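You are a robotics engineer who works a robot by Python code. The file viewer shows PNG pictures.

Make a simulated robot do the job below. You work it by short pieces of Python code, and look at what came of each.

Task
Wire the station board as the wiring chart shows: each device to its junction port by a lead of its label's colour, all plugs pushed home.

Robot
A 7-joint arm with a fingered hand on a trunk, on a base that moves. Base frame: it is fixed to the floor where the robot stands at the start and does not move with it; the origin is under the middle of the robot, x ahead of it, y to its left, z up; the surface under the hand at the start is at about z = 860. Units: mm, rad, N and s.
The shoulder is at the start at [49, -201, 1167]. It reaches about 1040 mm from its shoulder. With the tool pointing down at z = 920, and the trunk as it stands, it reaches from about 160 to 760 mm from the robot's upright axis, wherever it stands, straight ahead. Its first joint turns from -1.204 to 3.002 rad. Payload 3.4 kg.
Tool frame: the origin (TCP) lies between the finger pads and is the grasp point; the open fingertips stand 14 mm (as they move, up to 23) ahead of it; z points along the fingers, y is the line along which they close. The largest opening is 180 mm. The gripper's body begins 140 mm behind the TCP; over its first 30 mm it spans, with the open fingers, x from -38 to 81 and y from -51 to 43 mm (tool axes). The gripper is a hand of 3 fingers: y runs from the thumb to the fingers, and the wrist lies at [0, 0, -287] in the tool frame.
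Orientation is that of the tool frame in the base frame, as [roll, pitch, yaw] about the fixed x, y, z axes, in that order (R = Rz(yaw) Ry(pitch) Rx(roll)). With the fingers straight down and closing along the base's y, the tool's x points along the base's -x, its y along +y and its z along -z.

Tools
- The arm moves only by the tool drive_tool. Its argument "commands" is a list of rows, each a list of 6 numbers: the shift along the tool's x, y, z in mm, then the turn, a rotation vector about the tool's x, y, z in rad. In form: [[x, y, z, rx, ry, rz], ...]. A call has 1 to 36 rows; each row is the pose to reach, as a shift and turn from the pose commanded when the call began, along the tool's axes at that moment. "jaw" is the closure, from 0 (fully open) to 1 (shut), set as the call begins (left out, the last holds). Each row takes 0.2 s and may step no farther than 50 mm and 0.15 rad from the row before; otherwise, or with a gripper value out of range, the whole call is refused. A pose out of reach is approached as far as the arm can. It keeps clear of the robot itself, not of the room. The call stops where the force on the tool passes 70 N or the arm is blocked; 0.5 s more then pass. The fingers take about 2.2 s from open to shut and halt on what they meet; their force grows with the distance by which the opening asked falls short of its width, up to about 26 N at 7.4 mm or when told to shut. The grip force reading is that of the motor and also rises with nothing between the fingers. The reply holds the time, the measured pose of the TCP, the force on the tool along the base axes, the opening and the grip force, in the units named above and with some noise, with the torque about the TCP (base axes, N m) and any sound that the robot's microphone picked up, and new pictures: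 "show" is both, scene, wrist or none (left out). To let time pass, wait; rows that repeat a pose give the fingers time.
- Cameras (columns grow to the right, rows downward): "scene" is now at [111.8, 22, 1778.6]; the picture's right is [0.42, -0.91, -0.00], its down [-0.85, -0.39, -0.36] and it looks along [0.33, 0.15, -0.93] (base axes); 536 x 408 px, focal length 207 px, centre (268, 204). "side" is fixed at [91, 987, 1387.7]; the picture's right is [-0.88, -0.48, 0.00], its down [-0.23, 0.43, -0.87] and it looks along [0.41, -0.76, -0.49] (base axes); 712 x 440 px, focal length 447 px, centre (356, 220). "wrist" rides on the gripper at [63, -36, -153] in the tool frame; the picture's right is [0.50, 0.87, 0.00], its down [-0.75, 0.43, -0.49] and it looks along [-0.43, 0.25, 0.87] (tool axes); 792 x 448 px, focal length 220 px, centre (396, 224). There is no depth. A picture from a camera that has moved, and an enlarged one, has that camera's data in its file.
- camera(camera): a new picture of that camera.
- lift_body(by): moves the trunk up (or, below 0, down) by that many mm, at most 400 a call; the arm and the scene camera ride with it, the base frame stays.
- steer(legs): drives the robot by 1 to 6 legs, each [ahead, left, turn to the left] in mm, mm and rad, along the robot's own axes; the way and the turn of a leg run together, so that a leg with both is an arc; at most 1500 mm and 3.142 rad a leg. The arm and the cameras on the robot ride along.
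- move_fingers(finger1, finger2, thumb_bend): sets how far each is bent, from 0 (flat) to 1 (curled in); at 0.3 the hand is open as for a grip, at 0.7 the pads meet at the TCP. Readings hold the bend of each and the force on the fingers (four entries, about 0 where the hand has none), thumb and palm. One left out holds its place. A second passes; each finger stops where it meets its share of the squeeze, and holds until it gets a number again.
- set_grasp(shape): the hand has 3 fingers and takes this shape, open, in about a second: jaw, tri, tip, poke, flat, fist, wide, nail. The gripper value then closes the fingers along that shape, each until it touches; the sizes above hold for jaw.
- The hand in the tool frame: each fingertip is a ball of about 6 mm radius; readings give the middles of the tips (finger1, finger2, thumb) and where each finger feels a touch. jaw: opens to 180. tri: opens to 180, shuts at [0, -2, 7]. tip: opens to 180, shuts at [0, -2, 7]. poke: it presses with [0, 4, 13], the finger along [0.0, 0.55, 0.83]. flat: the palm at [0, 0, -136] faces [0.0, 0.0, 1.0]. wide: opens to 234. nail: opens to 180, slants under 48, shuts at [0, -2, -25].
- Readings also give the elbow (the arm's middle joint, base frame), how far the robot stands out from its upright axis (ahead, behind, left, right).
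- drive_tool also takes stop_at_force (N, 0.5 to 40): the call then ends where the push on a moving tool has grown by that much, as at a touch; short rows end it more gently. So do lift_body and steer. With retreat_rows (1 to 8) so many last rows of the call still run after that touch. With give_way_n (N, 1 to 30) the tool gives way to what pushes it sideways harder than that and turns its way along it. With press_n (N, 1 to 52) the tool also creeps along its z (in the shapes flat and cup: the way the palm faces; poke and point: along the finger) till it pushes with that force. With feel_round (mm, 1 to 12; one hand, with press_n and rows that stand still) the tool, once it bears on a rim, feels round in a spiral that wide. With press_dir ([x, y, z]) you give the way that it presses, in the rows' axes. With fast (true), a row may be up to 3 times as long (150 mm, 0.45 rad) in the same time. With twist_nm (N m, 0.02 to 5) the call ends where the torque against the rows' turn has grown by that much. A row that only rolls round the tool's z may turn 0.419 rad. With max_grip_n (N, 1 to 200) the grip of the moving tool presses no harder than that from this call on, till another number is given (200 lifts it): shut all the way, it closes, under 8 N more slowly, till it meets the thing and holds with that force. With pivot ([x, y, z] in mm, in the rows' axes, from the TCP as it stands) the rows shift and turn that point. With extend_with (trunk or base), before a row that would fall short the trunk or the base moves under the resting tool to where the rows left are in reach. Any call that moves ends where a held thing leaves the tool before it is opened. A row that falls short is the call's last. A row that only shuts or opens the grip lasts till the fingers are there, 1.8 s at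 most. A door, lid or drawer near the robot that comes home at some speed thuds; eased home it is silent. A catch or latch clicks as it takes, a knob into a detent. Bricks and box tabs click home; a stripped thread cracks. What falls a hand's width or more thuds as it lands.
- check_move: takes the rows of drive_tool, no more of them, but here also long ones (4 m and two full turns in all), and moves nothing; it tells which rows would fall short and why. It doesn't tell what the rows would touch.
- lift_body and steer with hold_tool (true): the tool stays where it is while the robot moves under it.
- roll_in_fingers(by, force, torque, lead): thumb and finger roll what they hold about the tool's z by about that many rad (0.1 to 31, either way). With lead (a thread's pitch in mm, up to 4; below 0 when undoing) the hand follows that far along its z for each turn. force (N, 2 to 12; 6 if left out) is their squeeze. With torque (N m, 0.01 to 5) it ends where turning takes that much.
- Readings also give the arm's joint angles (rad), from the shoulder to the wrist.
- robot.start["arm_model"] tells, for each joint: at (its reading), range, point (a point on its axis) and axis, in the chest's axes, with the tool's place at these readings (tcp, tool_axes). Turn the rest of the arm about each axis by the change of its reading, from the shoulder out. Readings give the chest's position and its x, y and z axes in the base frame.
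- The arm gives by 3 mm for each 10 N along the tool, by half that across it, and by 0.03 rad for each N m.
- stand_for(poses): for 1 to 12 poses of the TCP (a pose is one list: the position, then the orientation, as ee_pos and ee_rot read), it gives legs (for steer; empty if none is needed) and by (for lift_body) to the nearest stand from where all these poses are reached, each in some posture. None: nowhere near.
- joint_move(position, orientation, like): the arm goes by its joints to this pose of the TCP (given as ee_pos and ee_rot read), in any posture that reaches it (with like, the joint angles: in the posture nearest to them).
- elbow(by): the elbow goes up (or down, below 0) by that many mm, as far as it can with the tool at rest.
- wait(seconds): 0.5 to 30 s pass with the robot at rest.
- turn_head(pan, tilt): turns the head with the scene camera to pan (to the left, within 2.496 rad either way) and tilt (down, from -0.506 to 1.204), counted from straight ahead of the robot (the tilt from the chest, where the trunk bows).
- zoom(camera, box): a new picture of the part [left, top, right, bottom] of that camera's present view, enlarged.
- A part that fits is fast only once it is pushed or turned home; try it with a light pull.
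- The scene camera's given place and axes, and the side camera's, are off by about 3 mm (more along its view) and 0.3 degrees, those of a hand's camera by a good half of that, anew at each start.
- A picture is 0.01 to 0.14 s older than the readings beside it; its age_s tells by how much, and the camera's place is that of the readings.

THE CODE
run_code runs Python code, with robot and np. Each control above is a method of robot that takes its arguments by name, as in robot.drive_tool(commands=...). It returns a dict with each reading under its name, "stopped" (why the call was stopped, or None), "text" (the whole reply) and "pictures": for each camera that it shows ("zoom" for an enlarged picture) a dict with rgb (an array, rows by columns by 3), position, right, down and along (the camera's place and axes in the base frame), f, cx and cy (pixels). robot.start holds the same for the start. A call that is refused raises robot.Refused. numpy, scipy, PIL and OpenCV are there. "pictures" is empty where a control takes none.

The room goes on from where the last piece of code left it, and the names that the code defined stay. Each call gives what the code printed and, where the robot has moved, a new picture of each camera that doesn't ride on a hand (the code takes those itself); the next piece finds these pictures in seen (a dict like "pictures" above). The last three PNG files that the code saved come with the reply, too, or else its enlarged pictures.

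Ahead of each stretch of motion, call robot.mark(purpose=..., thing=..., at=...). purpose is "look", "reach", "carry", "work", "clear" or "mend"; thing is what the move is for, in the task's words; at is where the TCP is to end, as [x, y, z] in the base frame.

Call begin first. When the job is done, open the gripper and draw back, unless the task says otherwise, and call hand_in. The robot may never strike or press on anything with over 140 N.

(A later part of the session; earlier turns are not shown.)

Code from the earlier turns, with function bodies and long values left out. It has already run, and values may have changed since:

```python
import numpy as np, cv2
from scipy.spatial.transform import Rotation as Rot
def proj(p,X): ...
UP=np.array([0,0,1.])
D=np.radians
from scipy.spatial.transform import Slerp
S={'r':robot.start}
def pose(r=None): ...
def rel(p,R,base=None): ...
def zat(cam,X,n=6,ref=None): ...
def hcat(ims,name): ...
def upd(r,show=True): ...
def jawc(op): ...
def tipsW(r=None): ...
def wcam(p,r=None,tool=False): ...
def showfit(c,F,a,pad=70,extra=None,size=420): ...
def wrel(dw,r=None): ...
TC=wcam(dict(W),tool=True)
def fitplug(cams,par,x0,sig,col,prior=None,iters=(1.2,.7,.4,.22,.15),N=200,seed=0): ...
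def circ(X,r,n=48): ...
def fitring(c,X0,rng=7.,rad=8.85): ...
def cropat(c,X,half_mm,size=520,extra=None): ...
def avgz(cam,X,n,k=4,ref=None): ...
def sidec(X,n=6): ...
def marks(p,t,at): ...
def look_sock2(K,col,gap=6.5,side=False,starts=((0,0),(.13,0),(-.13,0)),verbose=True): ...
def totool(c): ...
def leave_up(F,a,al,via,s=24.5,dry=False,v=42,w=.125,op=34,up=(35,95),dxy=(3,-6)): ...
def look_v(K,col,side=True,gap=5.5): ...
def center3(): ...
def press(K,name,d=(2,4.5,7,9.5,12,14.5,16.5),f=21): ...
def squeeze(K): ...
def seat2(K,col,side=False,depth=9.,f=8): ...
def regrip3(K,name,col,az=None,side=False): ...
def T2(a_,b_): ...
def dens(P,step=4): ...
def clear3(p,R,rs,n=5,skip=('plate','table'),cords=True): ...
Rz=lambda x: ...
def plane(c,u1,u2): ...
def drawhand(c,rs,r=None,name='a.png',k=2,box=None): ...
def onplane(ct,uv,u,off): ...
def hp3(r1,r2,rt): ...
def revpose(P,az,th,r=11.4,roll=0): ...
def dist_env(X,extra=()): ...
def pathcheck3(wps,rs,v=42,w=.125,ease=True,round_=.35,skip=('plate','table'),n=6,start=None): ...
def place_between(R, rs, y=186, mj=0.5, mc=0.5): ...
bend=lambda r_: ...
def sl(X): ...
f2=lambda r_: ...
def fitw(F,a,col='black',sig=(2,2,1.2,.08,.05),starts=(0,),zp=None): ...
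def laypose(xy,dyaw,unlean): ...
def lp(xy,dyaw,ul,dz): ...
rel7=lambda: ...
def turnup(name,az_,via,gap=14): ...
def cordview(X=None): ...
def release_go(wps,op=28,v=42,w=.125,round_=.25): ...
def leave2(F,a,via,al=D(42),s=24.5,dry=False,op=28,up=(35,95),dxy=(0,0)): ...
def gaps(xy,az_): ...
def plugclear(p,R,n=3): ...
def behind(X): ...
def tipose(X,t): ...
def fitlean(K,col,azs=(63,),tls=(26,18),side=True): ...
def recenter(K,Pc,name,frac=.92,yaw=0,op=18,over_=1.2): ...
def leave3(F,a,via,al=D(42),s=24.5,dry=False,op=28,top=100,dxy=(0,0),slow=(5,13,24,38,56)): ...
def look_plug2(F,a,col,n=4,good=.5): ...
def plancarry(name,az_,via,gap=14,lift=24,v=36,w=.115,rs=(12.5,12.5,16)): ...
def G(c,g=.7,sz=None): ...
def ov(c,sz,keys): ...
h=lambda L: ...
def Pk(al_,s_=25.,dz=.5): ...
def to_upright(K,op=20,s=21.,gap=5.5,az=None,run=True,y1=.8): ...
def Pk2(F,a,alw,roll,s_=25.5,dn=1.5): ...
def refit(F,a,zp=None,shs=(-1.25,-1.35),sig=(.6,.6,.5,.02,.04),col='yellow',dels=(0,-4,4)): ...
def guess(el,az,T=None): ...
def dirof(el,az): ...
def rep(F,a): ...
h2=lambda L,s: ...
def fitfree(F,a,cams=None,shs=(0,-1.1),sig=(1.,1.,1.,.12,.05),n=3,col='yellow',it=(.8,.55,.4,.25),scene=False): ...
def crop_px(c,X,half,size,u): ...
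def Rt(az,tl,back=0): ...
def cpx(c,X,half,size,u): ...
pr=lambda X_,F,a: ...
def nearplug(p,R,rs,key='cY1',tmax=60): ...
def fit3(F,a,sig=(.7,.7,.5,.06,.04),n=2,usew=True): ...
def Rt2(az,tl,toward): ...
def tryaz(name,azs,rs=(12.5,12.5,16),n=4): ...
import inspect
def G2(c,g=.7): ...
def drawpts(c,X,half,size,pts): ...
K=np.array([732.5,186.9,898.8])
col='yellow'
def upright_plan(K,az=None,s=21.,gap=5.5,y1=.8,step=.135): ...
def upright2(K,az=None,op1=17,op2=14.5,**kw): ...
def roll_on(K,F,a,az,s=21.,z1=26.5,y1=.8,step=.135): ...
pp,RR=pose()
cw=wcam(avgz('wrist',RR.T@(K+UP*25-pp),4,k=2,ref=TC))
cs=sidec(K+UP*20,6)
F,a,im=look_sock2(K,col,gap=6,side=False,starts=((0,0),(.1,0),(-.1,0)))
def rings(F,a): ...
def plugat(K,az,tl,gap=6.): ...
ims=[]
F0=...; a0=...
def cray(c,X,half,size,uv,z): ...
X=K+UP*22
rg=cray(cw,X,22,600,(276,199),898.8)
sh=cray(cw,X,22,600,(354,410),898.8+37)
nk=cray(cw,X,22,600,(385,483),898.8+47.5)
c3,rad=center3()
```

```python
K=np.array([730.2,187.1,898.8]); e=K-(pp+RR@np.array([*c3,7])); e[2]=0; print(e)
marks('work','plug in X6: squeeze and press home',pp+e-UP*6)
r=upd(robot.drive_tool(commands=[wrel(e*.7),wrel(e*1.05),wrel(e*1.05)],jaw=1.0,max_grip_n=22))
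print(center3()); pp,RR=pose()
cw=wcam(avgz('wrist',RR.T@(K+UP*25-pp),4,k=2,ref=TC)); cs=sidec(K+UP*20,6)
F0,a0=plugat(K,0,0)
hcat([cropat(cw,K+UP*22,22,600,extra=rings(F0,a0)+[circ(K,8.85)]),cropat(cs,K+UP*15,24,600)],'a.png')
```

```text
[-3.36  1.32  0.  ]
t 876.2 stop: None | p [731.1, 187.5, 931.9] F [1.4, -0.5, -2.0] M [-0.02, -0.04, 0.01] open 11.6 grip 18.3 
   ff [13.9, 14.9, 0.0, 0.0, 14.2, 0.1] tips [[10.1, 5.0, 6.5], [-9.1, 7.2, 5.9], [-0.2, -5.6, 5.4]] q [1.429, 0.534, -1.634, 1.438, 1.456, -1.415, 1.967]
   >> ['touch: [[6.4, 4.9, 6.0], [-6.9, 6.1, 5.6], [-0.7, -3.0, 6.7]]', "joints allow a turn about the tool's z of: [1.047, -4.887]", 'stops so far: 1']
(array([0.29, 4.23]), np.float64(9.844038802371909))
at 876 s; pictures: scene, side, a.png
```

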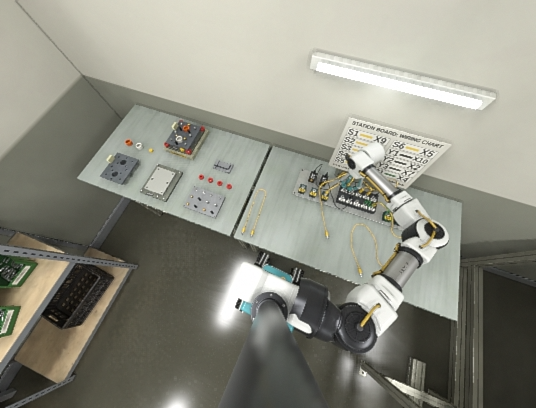

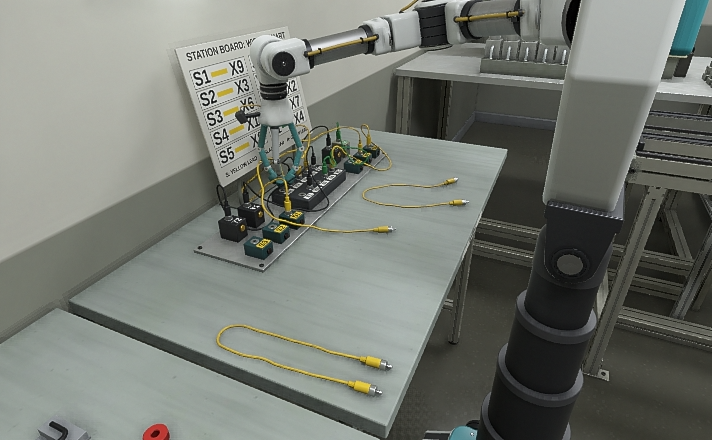

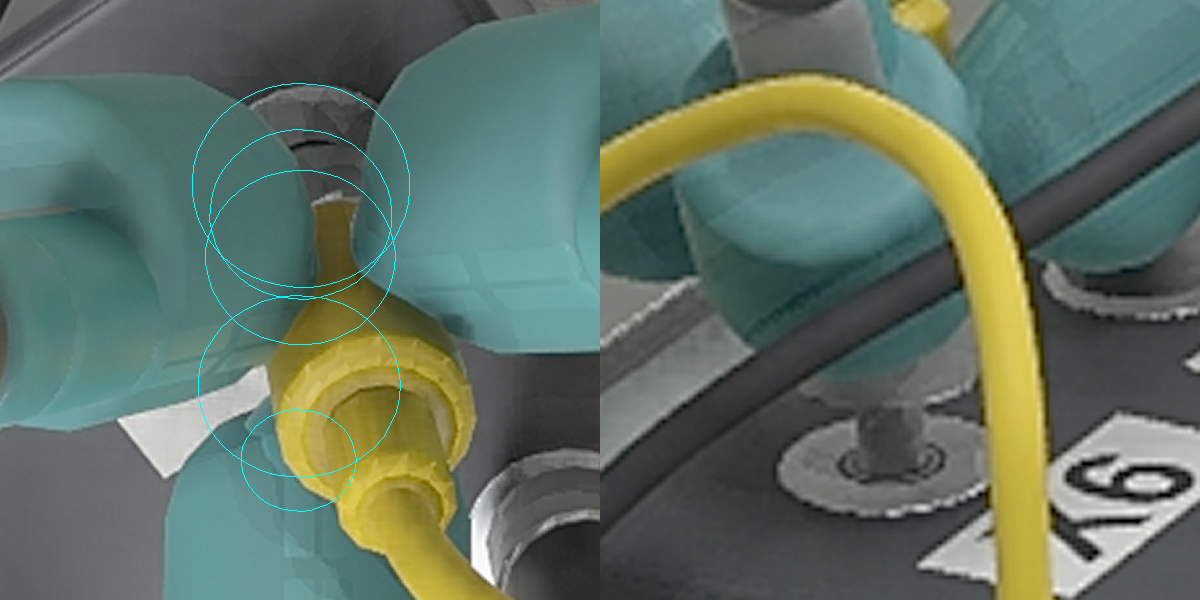

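```python
marks('mend','plug in X6: centre it in the fingers',pose()[0]-UP*4)
r=upd(robot.move_fingers(finger1=.69,finger2=.69,thumb_bend=bend(13.3))); print(center3())
def peek(K,az=0,tl=0,gap=6.):
    pp,RR=pose(); cw=wcam(avgz('wrist',RR.T@(K+UP*25-pp),4,k=2,ref=TC)); cs=sidec(K+UP*20,6)
    F0,a0=plugat(K,az,tl,gap); hcat([cropat(cw,K+UP*22,22,600,extra=rings(F0,a0)+[circ(K,8.85)]),cropat(cs,K+UP*15,24,600)],'a.png'); return cw,cs
cw,cs=peek(K)
```

```text
t 877.3 stop: None | p [730.8, 189.2, 932.7] F [0.7, -0.4, 0.8] M [-0.03, -0.07, 0.01] open 6.7 grip 2.0 
   ff [1.9, 1.2, 0.0, 0.0, 0.1, 0.0] tips [[12.1, 5.0, 8.3], [-10.8, 6.7, 7.2], [-0.4, -12.6, 6.1]] q [1.429, 0.532, -1.634, 1.438, 1.457, -1.417, 1.965]
   >> ['mean force: [1.16, -0.24, 0.68]', 'touch: [[6.9, 4.2, 7.7], [-6.4, 4.9, 7.5], -]', 'stops so far: 1']
(array([0.23, 0.19]), np.float64(12.807022878203956))
at 877 s; pictures: scene, side, a.png
```

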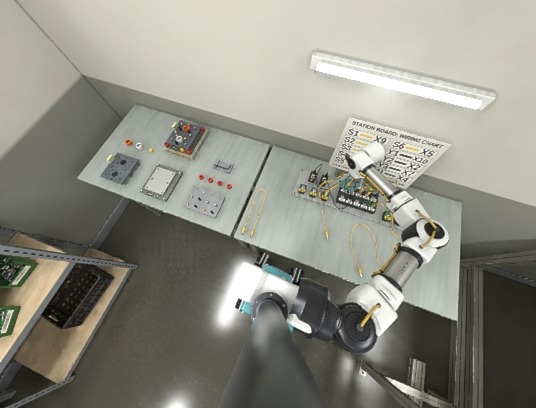

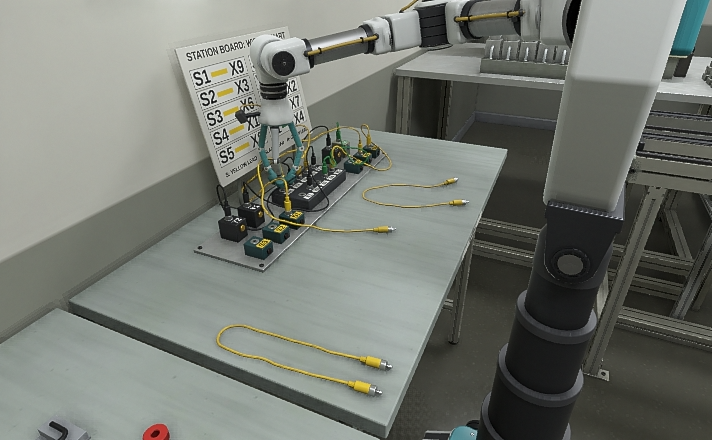

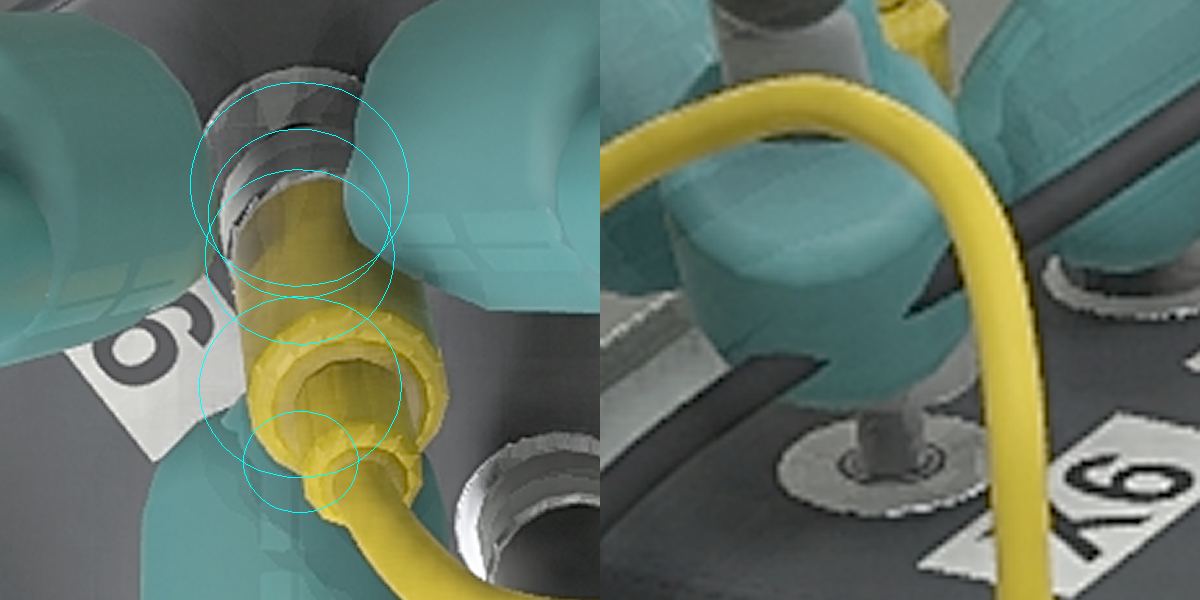

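```python
r=upd(robot.move_fingers(finger1=.69,finger2=.69)); print(center3())
if center3()[0][1]>-.6 and r['finger forces'][4]<1:
    r=upd(robot.drive_tool(commands=[wrel([0,0,-2.5]),wrel([0,0,-5])],stop_at_force=7)); print(center3())
cw,cs=peek(K)
```

```text
t 878.2 stop: None | p [730.8, 189.0, 932.6] F [1.6, -0.8, 2.0] M [-0.06, -0.02, 0.03] open 6.7 grip 9.1 
   ff [9.4, 8.7, 0.1, 0.0, 0.0, 0.0] tips [[8.0, 6.6, 8.3], [-12.2, 1.8, 8.8], [-0.4, -12.6, 6.1]] q [1.429, 0.532, -1.634, 1.436, 1.457, -1.419, 1.965]
   >> ['mean force: [0.69, -0.85, 1.1]', 'touch: [[4.5, 5.0, 7.6], [-7.9, 2.1, 9.4], -]', 'stops so far: 1']
(array([-0.88, -0.95]), np.float64(11.655061856157612))
at 878 s; pictures: scene, side, a.png
```

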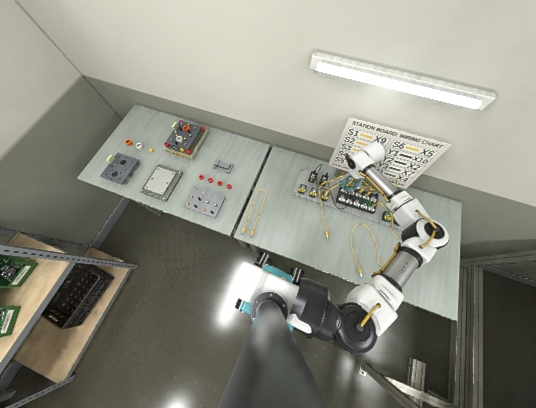

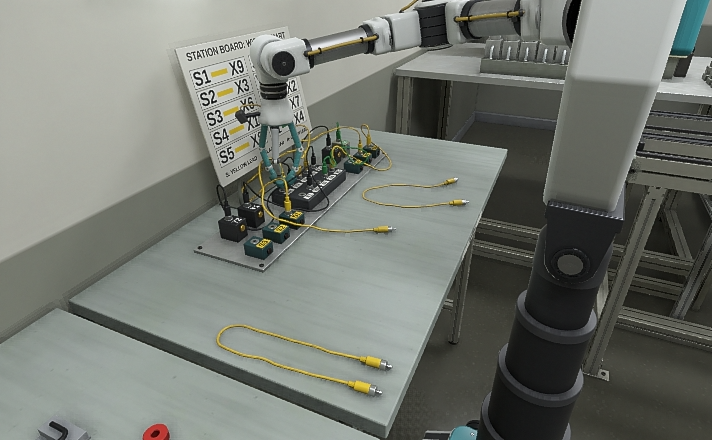

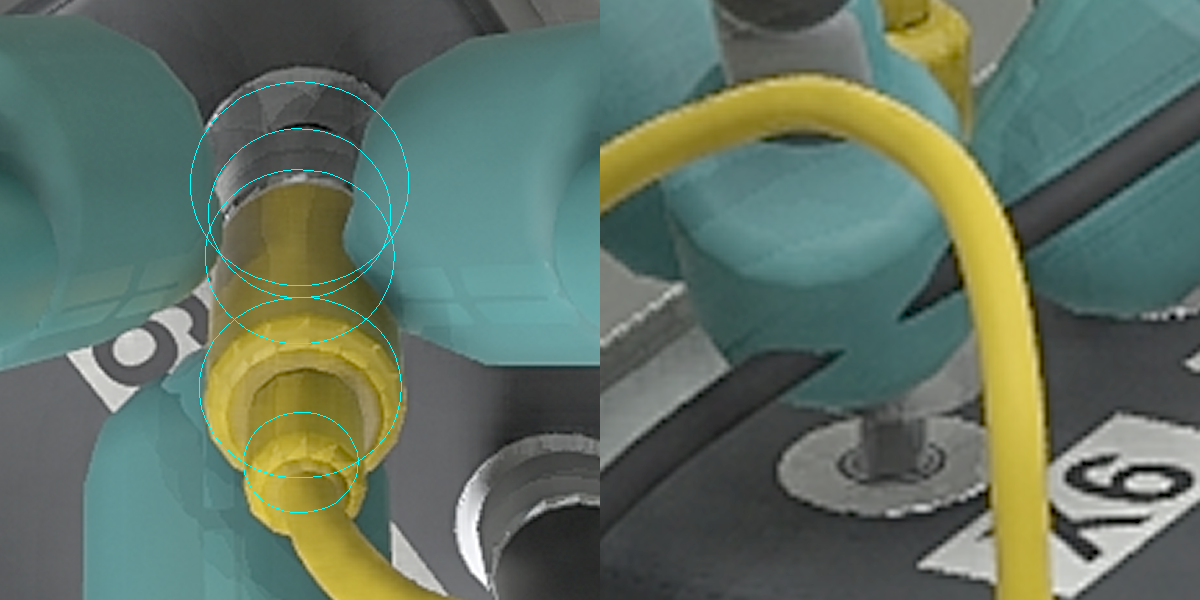

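```python
r=upd(robot.drive_tool(commands=[wrel([0,0,-2.5]),wrel([0,0,-5]),wrel([0,0,-7])],stop_at_force=9)); print(center3())
cw,cs=peek(K)
```

```text
t 879.6 stop: None | p [730.4, 190.4, 925.5] F [4.1, -0.3, 0.4] M [-0.01, -0.02, -0.03] open 0.0 grip 4.5 
   ff [4.3, 4.2, 0.0, 0.1, 0.0, 0.1] tips [[6.0, -5.8, 5.5], [-1.3, 11.4, 5.6], [0.4, -13.5, 4.5]] q [1.419, 0.529, -1.635, 1.433, 1.449, -1.408, 1.965]
   >> ['touch: [[2.9, -6.4, 6.2], [-2.9, 6.8, 6.1], -]', "joints allow a turn about the tool's z of: [1.047, -4.887]", 'stops so far: 1']
(array([-7.92, -1.56]), np.float64(14.554637320140115))
at 880 s; pictures: scene, side, a.png
```

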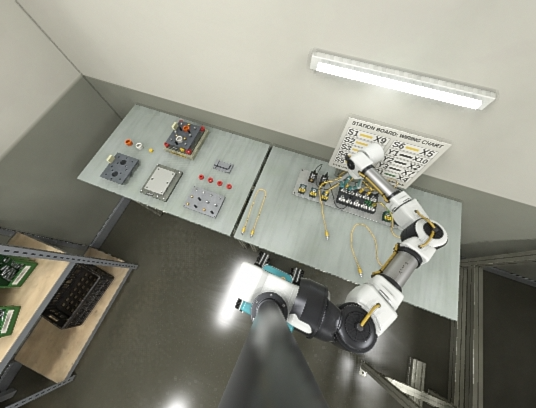

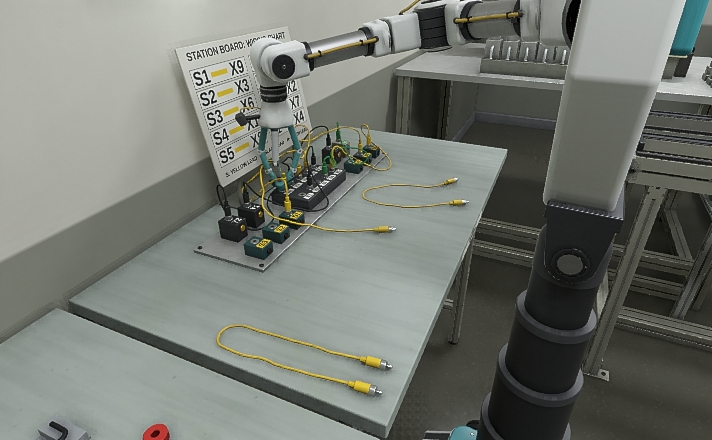

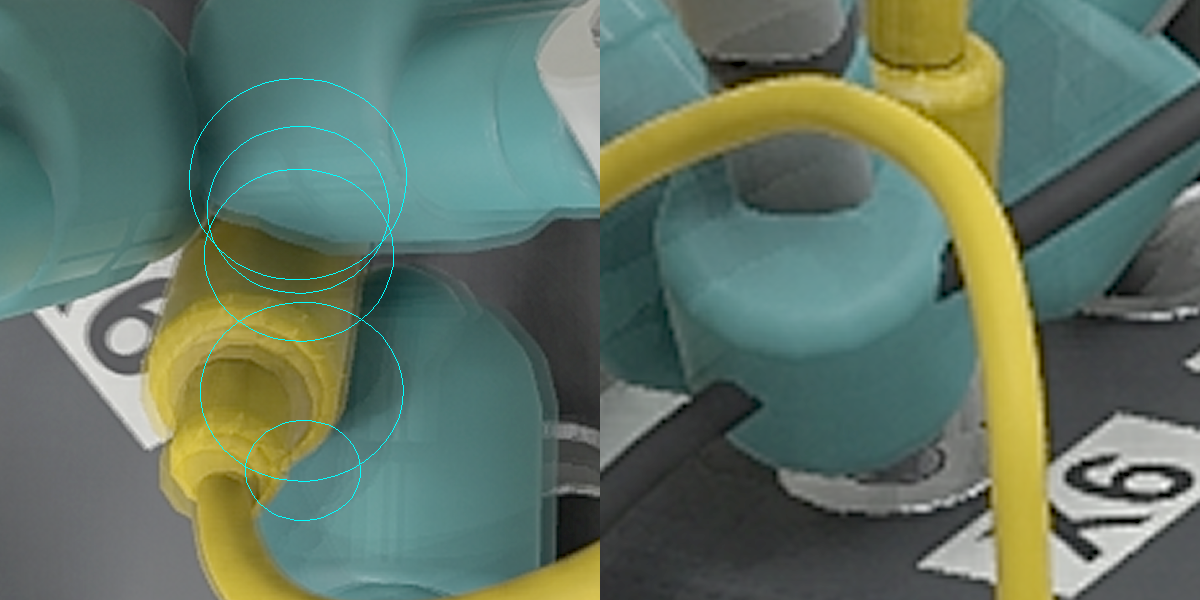

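```python
pp,RR=pose(); cw=wcam(zat('wrist',RR.T@(K+UP*25-pp),3,ref=TC)); cs=sidec(K+UP*20,6)
F0,a0=plugat(K,0,0,6); hcat([cropat(cw,K+UP*22,36,800,extra=rings(F0,a0)+[circ(K,8.85)]+[circ(t,1) for t in tipsW()]),cropat(cs,K+UP*25,40,800)],'a.png')
print(S['r']['text'])
```

```text
time: 879.6
ee_pos: [730.4, 190.4, 925.5]
ee_rot: [-3.14, -0.003, 0.524]
force: [4.1, -0.3, 0.4]
moment: [-0.01, -0.02, -0.03]
opening: 0.0
grip_force: 4.5
shape: fingers
bend: [0.71, 0.7, 0.65]
finger forces: [4.3, 4.2, 0.0, 0.1, 0.0, 0.1]
fingertips: [[6.0, -5.8, 5.5], [-1.3, 11.4, 5.6], [0.4, -13.5, 4.5]]
touch: [[2.9, -6.4, 6.2], [-2.9, 6.8, 6.1], -]
joint angles: [1.419, 0.529, -1.635, 1.433, 1.449, -1.408, 1.965]
elbow: [435.1, -27.3, 1274.8]
joints allow a turn about the tool's z of: [1.047, -4.887]
trunk travel left (down, up): [-440.0, 102.0]
robot x, y, heading: [70.2, 343.7, 0.002]
stands out: [722.0, 267.0, 263.0, 447.0]
chest position: [74.8, 337.3, 1333.7]
chest axes: [[1.0, 0.0001, -0.0098], [-0.0001, 1.0, 0.0037], [0.0098, -0.0037, 0.9999]]
head pan, tilt: [0.429, 1.201]
stops so far: 1
at 882 s; pictures: a.png
```

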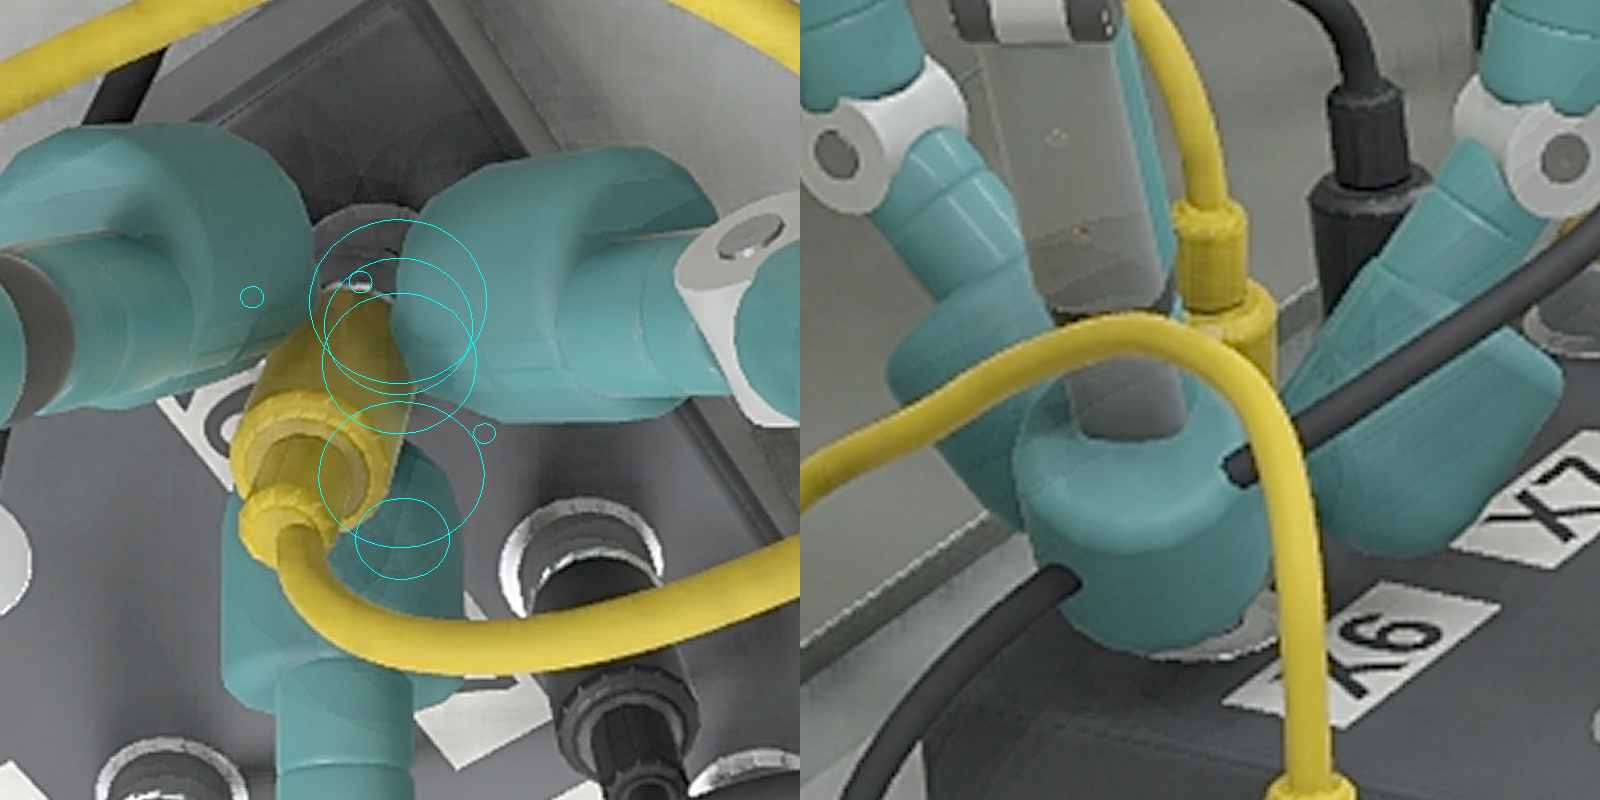

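```python
r=upd(robot.wait(seconds=.5)); print(center3()); cw,cs=peek(K)
```

```text
t 882.0 stop: None | p [731.0, 188.5, 926.6] F [1.7, -2.3, 1.2] M [0.0, 0.01, 0.01] open 9.5 grip 1.3 
   ff [2.3, 0.8, 0.0, 0.0, 0.1, 0.1] tips [[11.5, 4.1, 9.6], [1.7, 9.8, 6.0], [0.4, -17.6, 6.8]] q [1.419, 0.531, -1.635, 1.431, 1.449, -1.408, 1.965]
   >> ['mean force: [1.39, -0.94, 1.09]', 'touch: [[7.9, 1.7, 9.3], [2.8, 5.0, 6.7], -]', 'stops so far: 1']
(array([ 0.31, -3.86]), np.float64(13.735419773975106))
at 882 s; pictures: scene, side, a.png
```

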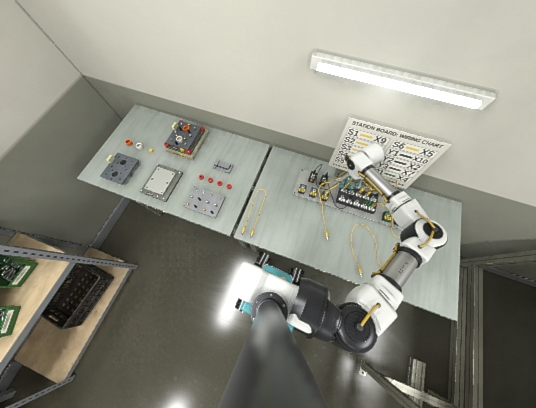

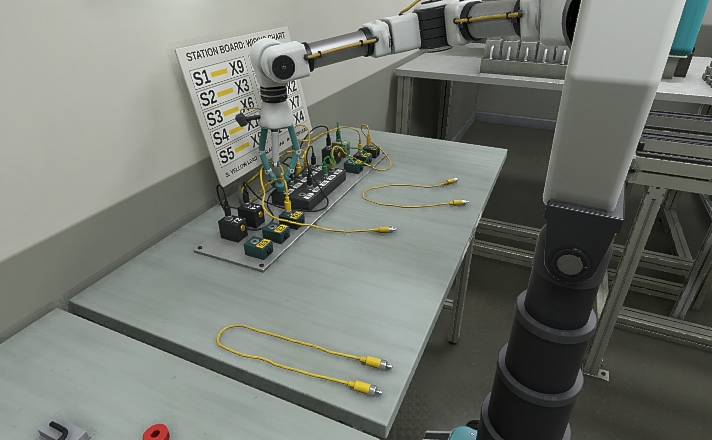

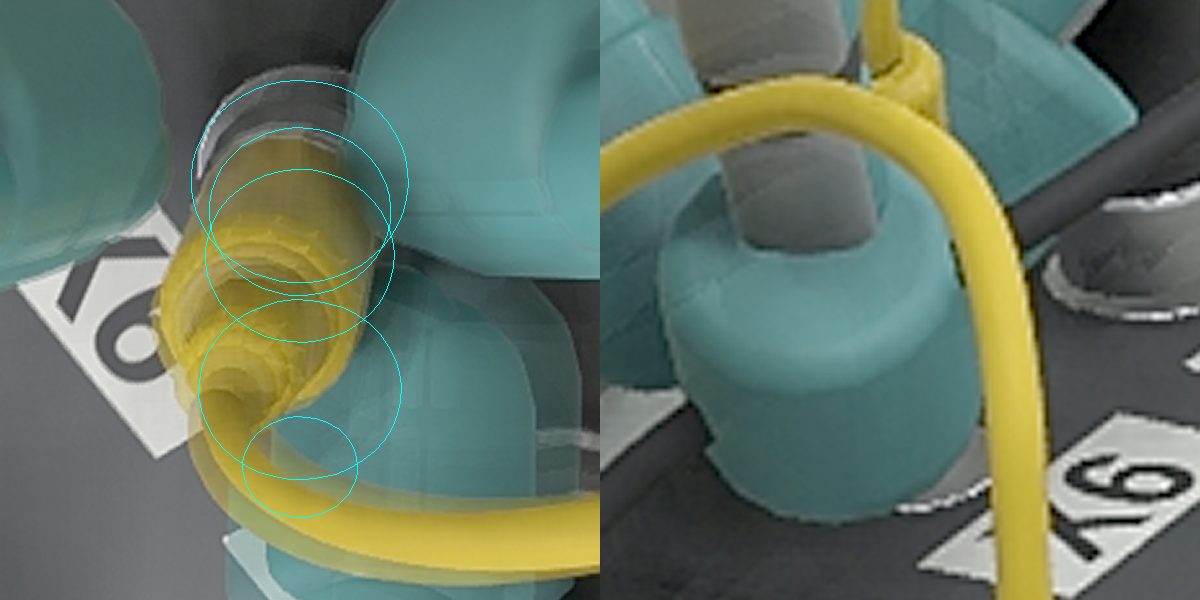

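```python
r=upd(robot.drive_tool(commands=[wrel([0,0,0])]*3,jaw=jawc(13),max_grip_n=22)); print(center3()); cw,cs=peek(K)
```

```text
t 886.3 stop: None | p [730.0, 188.6, 926.1] F [0.2, 0.3, 0.0] M [-0.01, -0.02, 0.03] open 12.8 grip 0.0 
   ff [0.8, 0.1, 0.0, 0.0, 0.4, 0.1] tips [[12.7, 6.5, 6.7], [-11.0, 6.5, 7.0], [0.1, -13.0, 8.6]] q [1.419, 0.529, -1.635, 1.431, 1.45, -1.408, 1.963]
   >> ['mean force: [0.43, -0.23, 0.52]', 'touch: [[10.8, 1.5, 10.0], -, [2.9, -10.3, 9.3]]', "joints allow a turn about the tool's z of: [1.047, -4.887]", 'stops so far: 1']
(array([0.85, 0.34]), np.float64(13.357226486373733))
at 886 s; pictures: scene, side, a.png
```

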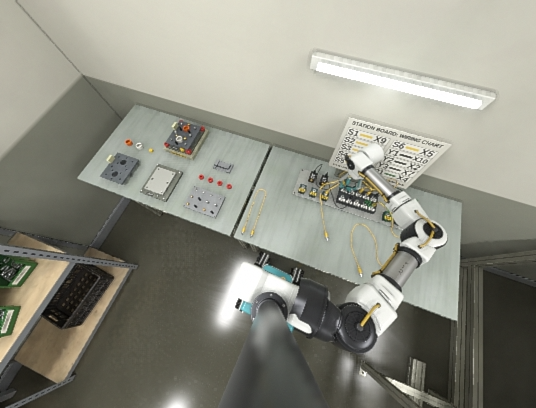

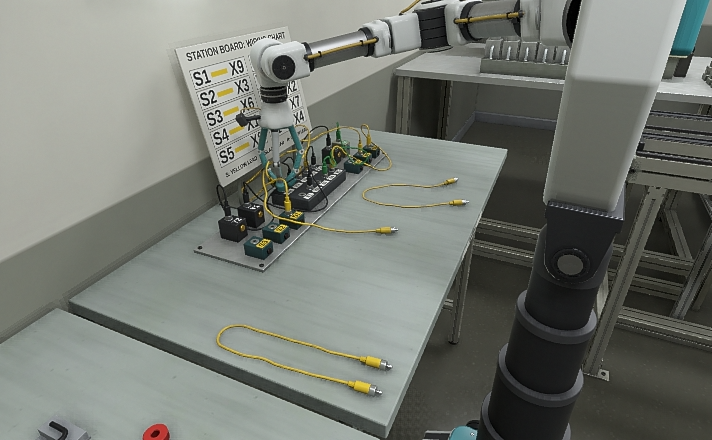

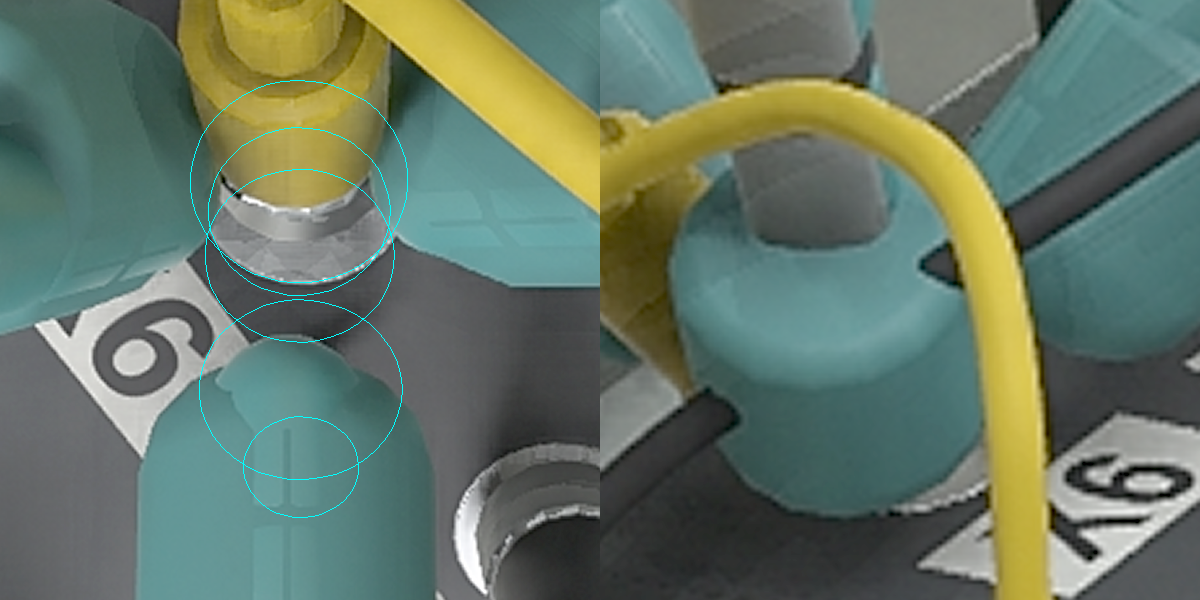

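```python
pp,RR=pose(); K=np.array([730.3,187.1,898.8])
F,a=fitlean(K,col,azs=(60,),tls=(42,34,50))
cw=wcam(avgz('wrist',RR.T@(K+UP*20+np.array([6,10,0])-pp),3,k=2,ref=TC)); cs=sidec(K+UP*20,6)
hcat([cropat(cw,K+UP*18+np.array([5,8,0]),34,800,extra=rings(F,a)+[circ(K,8.85)]+[circ(t,1) for t in tipsW()]),cropat(cs,K+UP*20+np.array([8,8,0]),38,800,extra=rings(F,a))],'b.png')
print(F,a,tipsW()); 
for t in tipsW(): v=t-F; print('s %.1f d %.1f'%(v@a,np.linalg.norm(v-(v@a)*a)))
```

```text
lean az 64 tilt 38.0 tip-K [ 0.4  0.2 -0.3] 0.82
lean az 64 tilt 38.0 tip-K [ 0.4  0.2 -0.3] 0.82
lean az 64 tilt 56.9 tip-K [-0.   0.2 -0.1] 0.651
[732.59 191.16 903.98] [0.27 0.55 0.79] [[744.24 189.35 919.39]
 [723.72 177.49 919.07]
 [723.57 199.94 917.55]]
s 14.3 d 13.1
s 1.9 d 22.1
s 13.1 d 13.1
at 886 s; pictures: a.png, b.png
```

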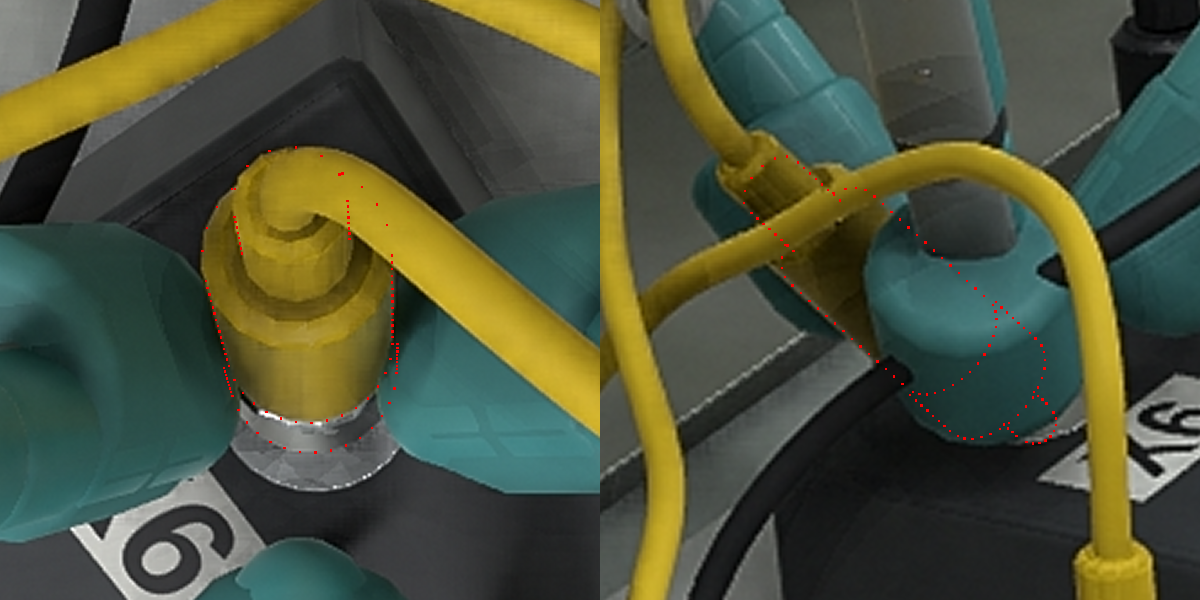

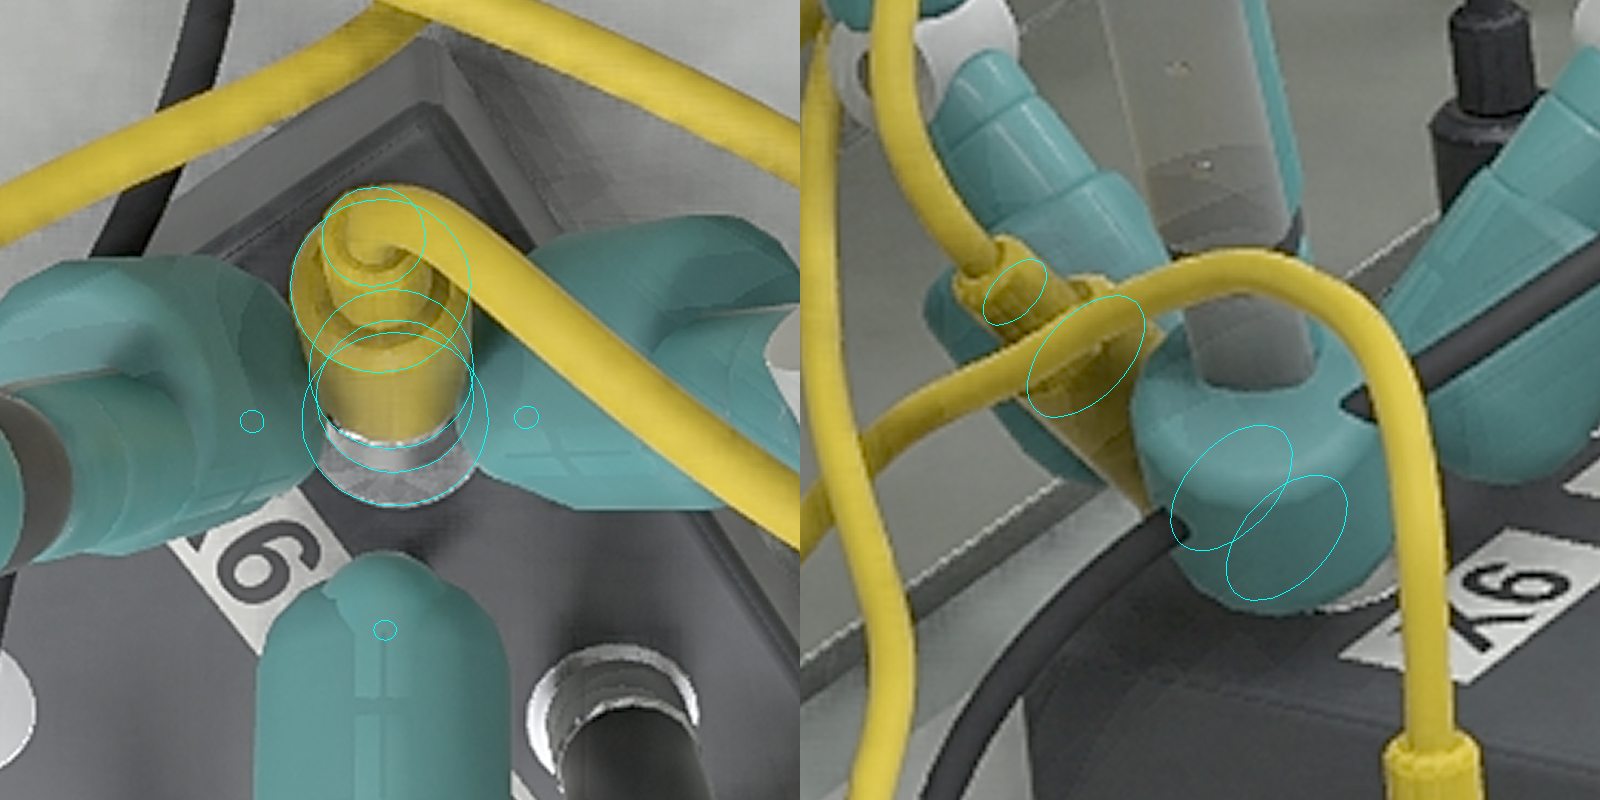

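```python
pp,RR=pose(); u=a*[1,1,0]; u/=np.linalg.norm(u); axr=np.cross(UP,u)
for tau in (0,15,22,28,34):
    Q=Rot.from_rotvec(axr*D(tau)).as_matrix()@RR; p=F+18*a-Q@np.array([0,0,7.])
    print(tau,p.round(1),robot.check_move(commands=[[float(x) for x in rel(p,Q)]])['text'][:12],clear3(p,Q,(18,)*3,7,skip=('plate','table','X6')))
```

```text
0 [737.5 201.1 925.2] every row is [(-5.9, 'cS1@104', 'th_4'), (-4.9, 'cX2@116', 'th_0'), (5.6, 'chart', 'f1_13'), (12.0, 'plugX7', 'f2_4'), (13.6, 'J', 'f2_0'), (14.8, 'cX7@4', 'f2_5'), (28.2, 'plugX2', 'f2_5')]
15 [738.3 202.7 924.9] every row is [(-7.3, 'cX2@116', 'th_0'), (-3.8, 'chart', 'f1_13'), (-3.6, 'cS1@108', 'th_4'), (11.6, 'J', 'th_0'), (13.6, 'post', 'f1_15'), (18.4, 'plugX7', 'f2_3'), (18.5, 'cX7@12', 'f2_5')]
22 [738.6 203.4 924.7] every row is [(-11.2, 'chart', 'f1_13'), (-7.2, 'cX2@116', 'th_0'), (-0.5, 'cS1@112', 'th_4'), (4.2, 'post', 'f1_16'), (10.4, 'J', 'th_0'), (17.3, 'cY1@40', 'th_13'), (20.4, 'cX7@16', 'f2_4')]
28 [738.9 204.  924.4] every row is [(-15.4, 'chart', 'f1_13'), (-6.3, 'cX2@116', 'th_0'), (-2.4, 'post', 'f1_16'), (2.4, 'cS1@112', 'th_4'), (9.4, 'J', 'th_0'), (9.6, 'cY1@40', 'th_13'), (22.1, 'cX7@20', 'f2_4')]
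34 [739.2 204.6 924. ] would fall s [(-20.3, 'chart', 'wrist'), (-7.3, 'post', 'f1_15'), (-5.2, 'cX2@116', 'th_0'), (3.6, 'cY1@40', 'th_13'), (5.1, 'cS1@116', 'th_4'), (8.4, 'J', 'th_0'), (17.4, 'plugY1', 'th_13')]
at 886 s; pictures: scene, side
```

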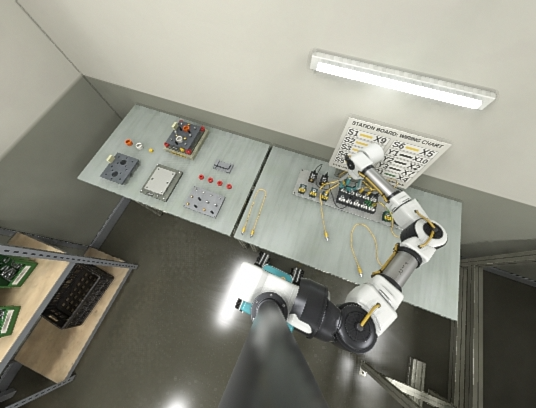

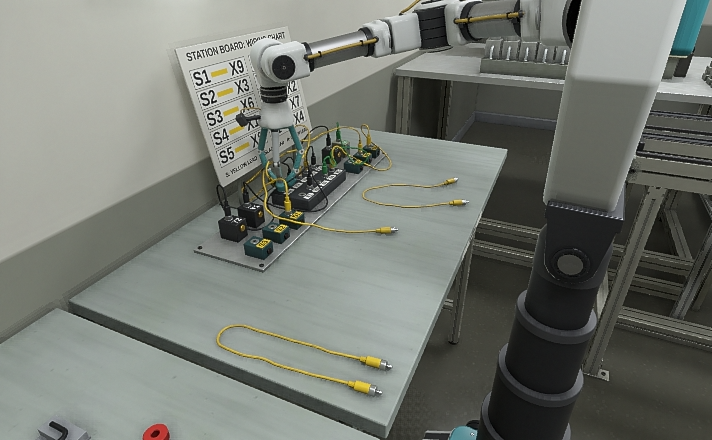

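```python
for azt in (85,95,105):
  for tau in (20,26,32):
    u2=np.array([np.cos(D(azt)),np.sin(D(azt)),0]); Q=Rot.from_rotvec(np.cross(UP,u2)*D(tau)).as_matrix()@RR; p=F+19*a-Q@np.array([0,0,7.])
    at=Q.T@a
    print(azt,tau,p.round(1),robot.check_move(commands=[[float(x) for x in rel(p,Q)]])['text'][:12],'rel tilt %.0f dir %.0f'%(np.degrees(np.arccos(-at[2])),np.degrees(np.arctan2(at[1],at[0]))),clear3(p,Q,(17,)*3,6,skip=('plate','table','X6')))
```

```text
85 20 [738.  204.  925.5] every row is rel tilt 21 dir -16 [(-6.2, 'cX2@116', 'th_0'), (0.6, 'cS1@112', 'th_4'), (1.1, 'chart', 'f1_13'), (10.1, 'J', 'th_0'), (10.9, 'post', 'f1_13'), (16.7, 'cY1@48', 'th_13')]
85 26 [738.  204.7 925.3] every row is rel tilt 16 dir -3 [(-5.1, 'cX2@116', 'th_0'), (-0.4, 'chart', 'f1_13'), (3.9, 'cS1@112', 'th_4'), (6.6, 'post', 'f1_13'), (7.5, 'cY1@48', 'th_13'), (8.6, 'J', 'th_0')]
85 32 [738.1 205.3 924.9] every row is rel tilt 13 dir 17 [(-4.9, 'cX2@116', 'th_1'), (-1.9, 'chart', 'f1_13'), (-1.5, 'cY1@52', 'th_13'), (4.2, 'post', 'f1_13'), (7.3, 'J', 'th_0'), (7.3, 'cS1@112', 'th_4')]
95 20 [737.5 204.  925.5] every row is rel tilt 23 dir -11 [(-5.8, 'cX2@116', 'th_0'), (1.6, 'cS1@108', 'th_4'), (5.9, 'chart', 'f1_13'), (9.5, 'J', 'th_0'), (14.2, 'post', 'f1_13'), (16.6, 'cY1@52', 'th_13')]
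95 26 [737.5 204.7 925.3] every row is rel tilt 20 dir 2 [(-4.5, 'cX2@116', 'th_0'), (5.2, 'cS1@112', 'th_4'), (5.6, 'chart', 'f1_13'), (7.4, 'cY1@52', 'th_13'), (8.0, 'J', 'th_0'), (11.7, 'post', 'f1_13')]
95 32 [737.4 205.3 924.9] every row is rel tilt 19 dir 19 [(-5.2, 'cX2@116', 'th_1'), (-1.4, 'cY1@56', 'th_13'), (5.1, 'chart', 'f1_13'), (6.5, 'J', 'th_0'), (8.8, 'cS1@112', 'th_4'), (11.2, 'post', 'f1_13')]
105 20 [737.1 203.9 925.5] every row is rel tilt 26 dir -8 [(-5.5, 'cX2@116', 'th_0'), (2.2, 'cS1@104', 'th_5'), (9.2, 'J', 'th_0'), (11.1, 'chart', 'f1_13'), (17.0, 'cY1@56', 'th_12'), (18.4, 'post', 'f1_13')]
105 26 [736.9 204.6 925.3] every row is rel tilt 24 dir 5 [(-4.8, 'cX2@116', 'th_1'), (6.2, 'cS1@112', 'th_4'), (7.5, 'J', 'th_0'), (8.5, 'cY1@60', 'th_12'), (12.2, 'chart', 'f1_13'), (17.6, 'post', 'f1_13')]
105 32 [736.8 205.2 924.9] every row is rel tilt 24 dir 18 [(-5.2, 'cX2@116', 'th_1'), (0.4, 'cY1@64', 'th_12'), (5.9, 'J', 'th_0'), (9.9, 'cS1@112', 'th_4'), (13.2, 'chart', 'f1_13'), (18.7, 'post', 'f1_13')]
at 886 s; pictures: scene, side
```

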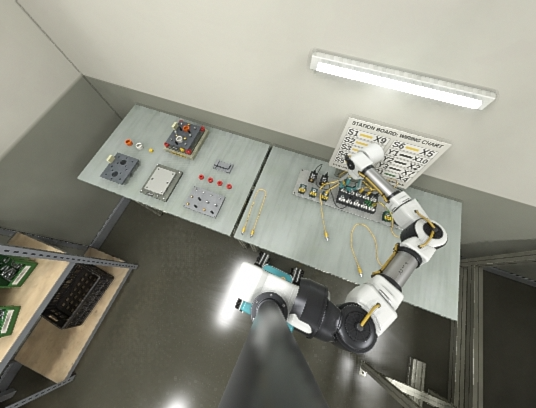

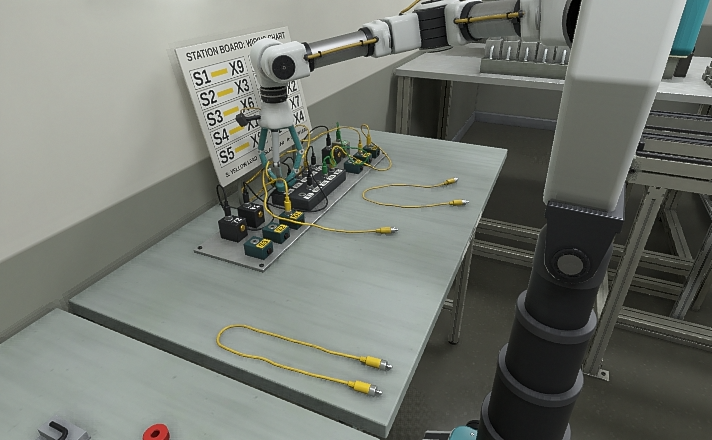

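```python
u2=np.array([np.cos(D(96)),np.sin(D(96)),0]); Q1=Rot.from_rotvec(np.cross(UP,u2)*D(26)).as_matrix()@RR; P1=F+19*a-Q1@np.array([0,0,7.])
sl=Slerp([0,1],Rot.from_matrix([RR,Q1])); pl=[]
for k,j in ((0,0),(.2,.2),(.47,.5),(.74,.78),(.92,.95),(1,1)):
    Q=sl([k]).as_matrix()[0]; p=pp+(P1-pp)*j; pl.append((p,Q))
    T=p+np.array([[15,8.6,7],[-15,8.6,7],[0,-17.3,7]])@Q.T; v=T-F; s_=v@a
    print(k,np.linalg.norm(v-s_[:,None]*a,axis=1).round(1),s_.round(1),clear3(p,Q,(17.3,)*3,3,skip=('plate','table','X6'),cords=False))
marks('mend','plug in X6: stand it upright again',P1)
r=upd(robot.drive_tool(commands=[[float(x) for x in rel(*q)] for q in pl],jaw=jawc(22),stop_at_force=6))
F,a=fitlean(K,col,azs=(64,),tls=(38,30))
for t in tipsW(): v=t-F; print('s %.1f d %.1f'%(v@a,np.linalg.norm(v-(v@a)*a)))
```

```text
0 [15.5 25.7 16.2] [14.5 -0.8 15.8] [(10.1, 'plugX7', 'f2_3'), (14.0, 'chart', 'f1_13'), (14.6, 'J', 'f2_0')]
0.2 [15.  24.  15.3] [16.4  1.9 16.4] [(11.6, 'plugX7', 'f2_3'), (12.6, 'chart', 'f1_13'), (13.1, 'J', 'th_0')]
0.47 [14.8 21.1 15.2] [19.3  6.1 17.4] [(10.3, 'chart', 'f1_13'), (11.1, 'J', 'th_0'), (15.4, 'plugX7', 'f2_3')]
0.74 [15.5 18.5 16.2] [22.1 10.3 18.3] [(8.1, 'chart', 'f1_13'), (9.2, 'J', 'th_0'), (17.9, 'post', 'f1_13')]
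0.92 [16.2 16.9 17.1] [23.9 13.  18.8] [(6.6, 'chart', 'f1_13'), (8.2, 'J', 'th_0'), (13.3, 'post', 'f1_13')]
1 [16.4 16.5 17.3] [24.4 13.9 18.7] [(6.1, 'chart', 'f1_13'), (7.8, 'J', 'th_0'), (12.1, 'post', 'f1_13')]
t 888.3 stop: None | p [736.5, 203.9, 925.8] F [0.4, -0.6, -0.7] M [0.02, 0.02, 0.0] open 23.5 grip 0.0 
   ff [0.0, 0.1, 0.0, 0.1, 0.1, 0.0] tips [[16.1, 9.6, 6.8], [-14.1, 8.5, 7.1], [0.2, -17.0, 6.5]] q [1.452, 0.244, -1.829, 1.283, 1.274, -1.634, 2.143]
   >> ["joints allow a turn about the tool's z of: [0.873, -5.061]", 'stops so far: 1']
lean az 70 tilt 44.0 tip-K [-0.2 -0.9  0.9] 0.815
lean az 42 tilt 34.2 tip-K [-0.5 -0.1  0.2] 0.703
s 23.8 d 18.9
s 12.0 d 17.1
s 20.7 d 14.5
at 889 s; pictures: scene, side, a.png
```

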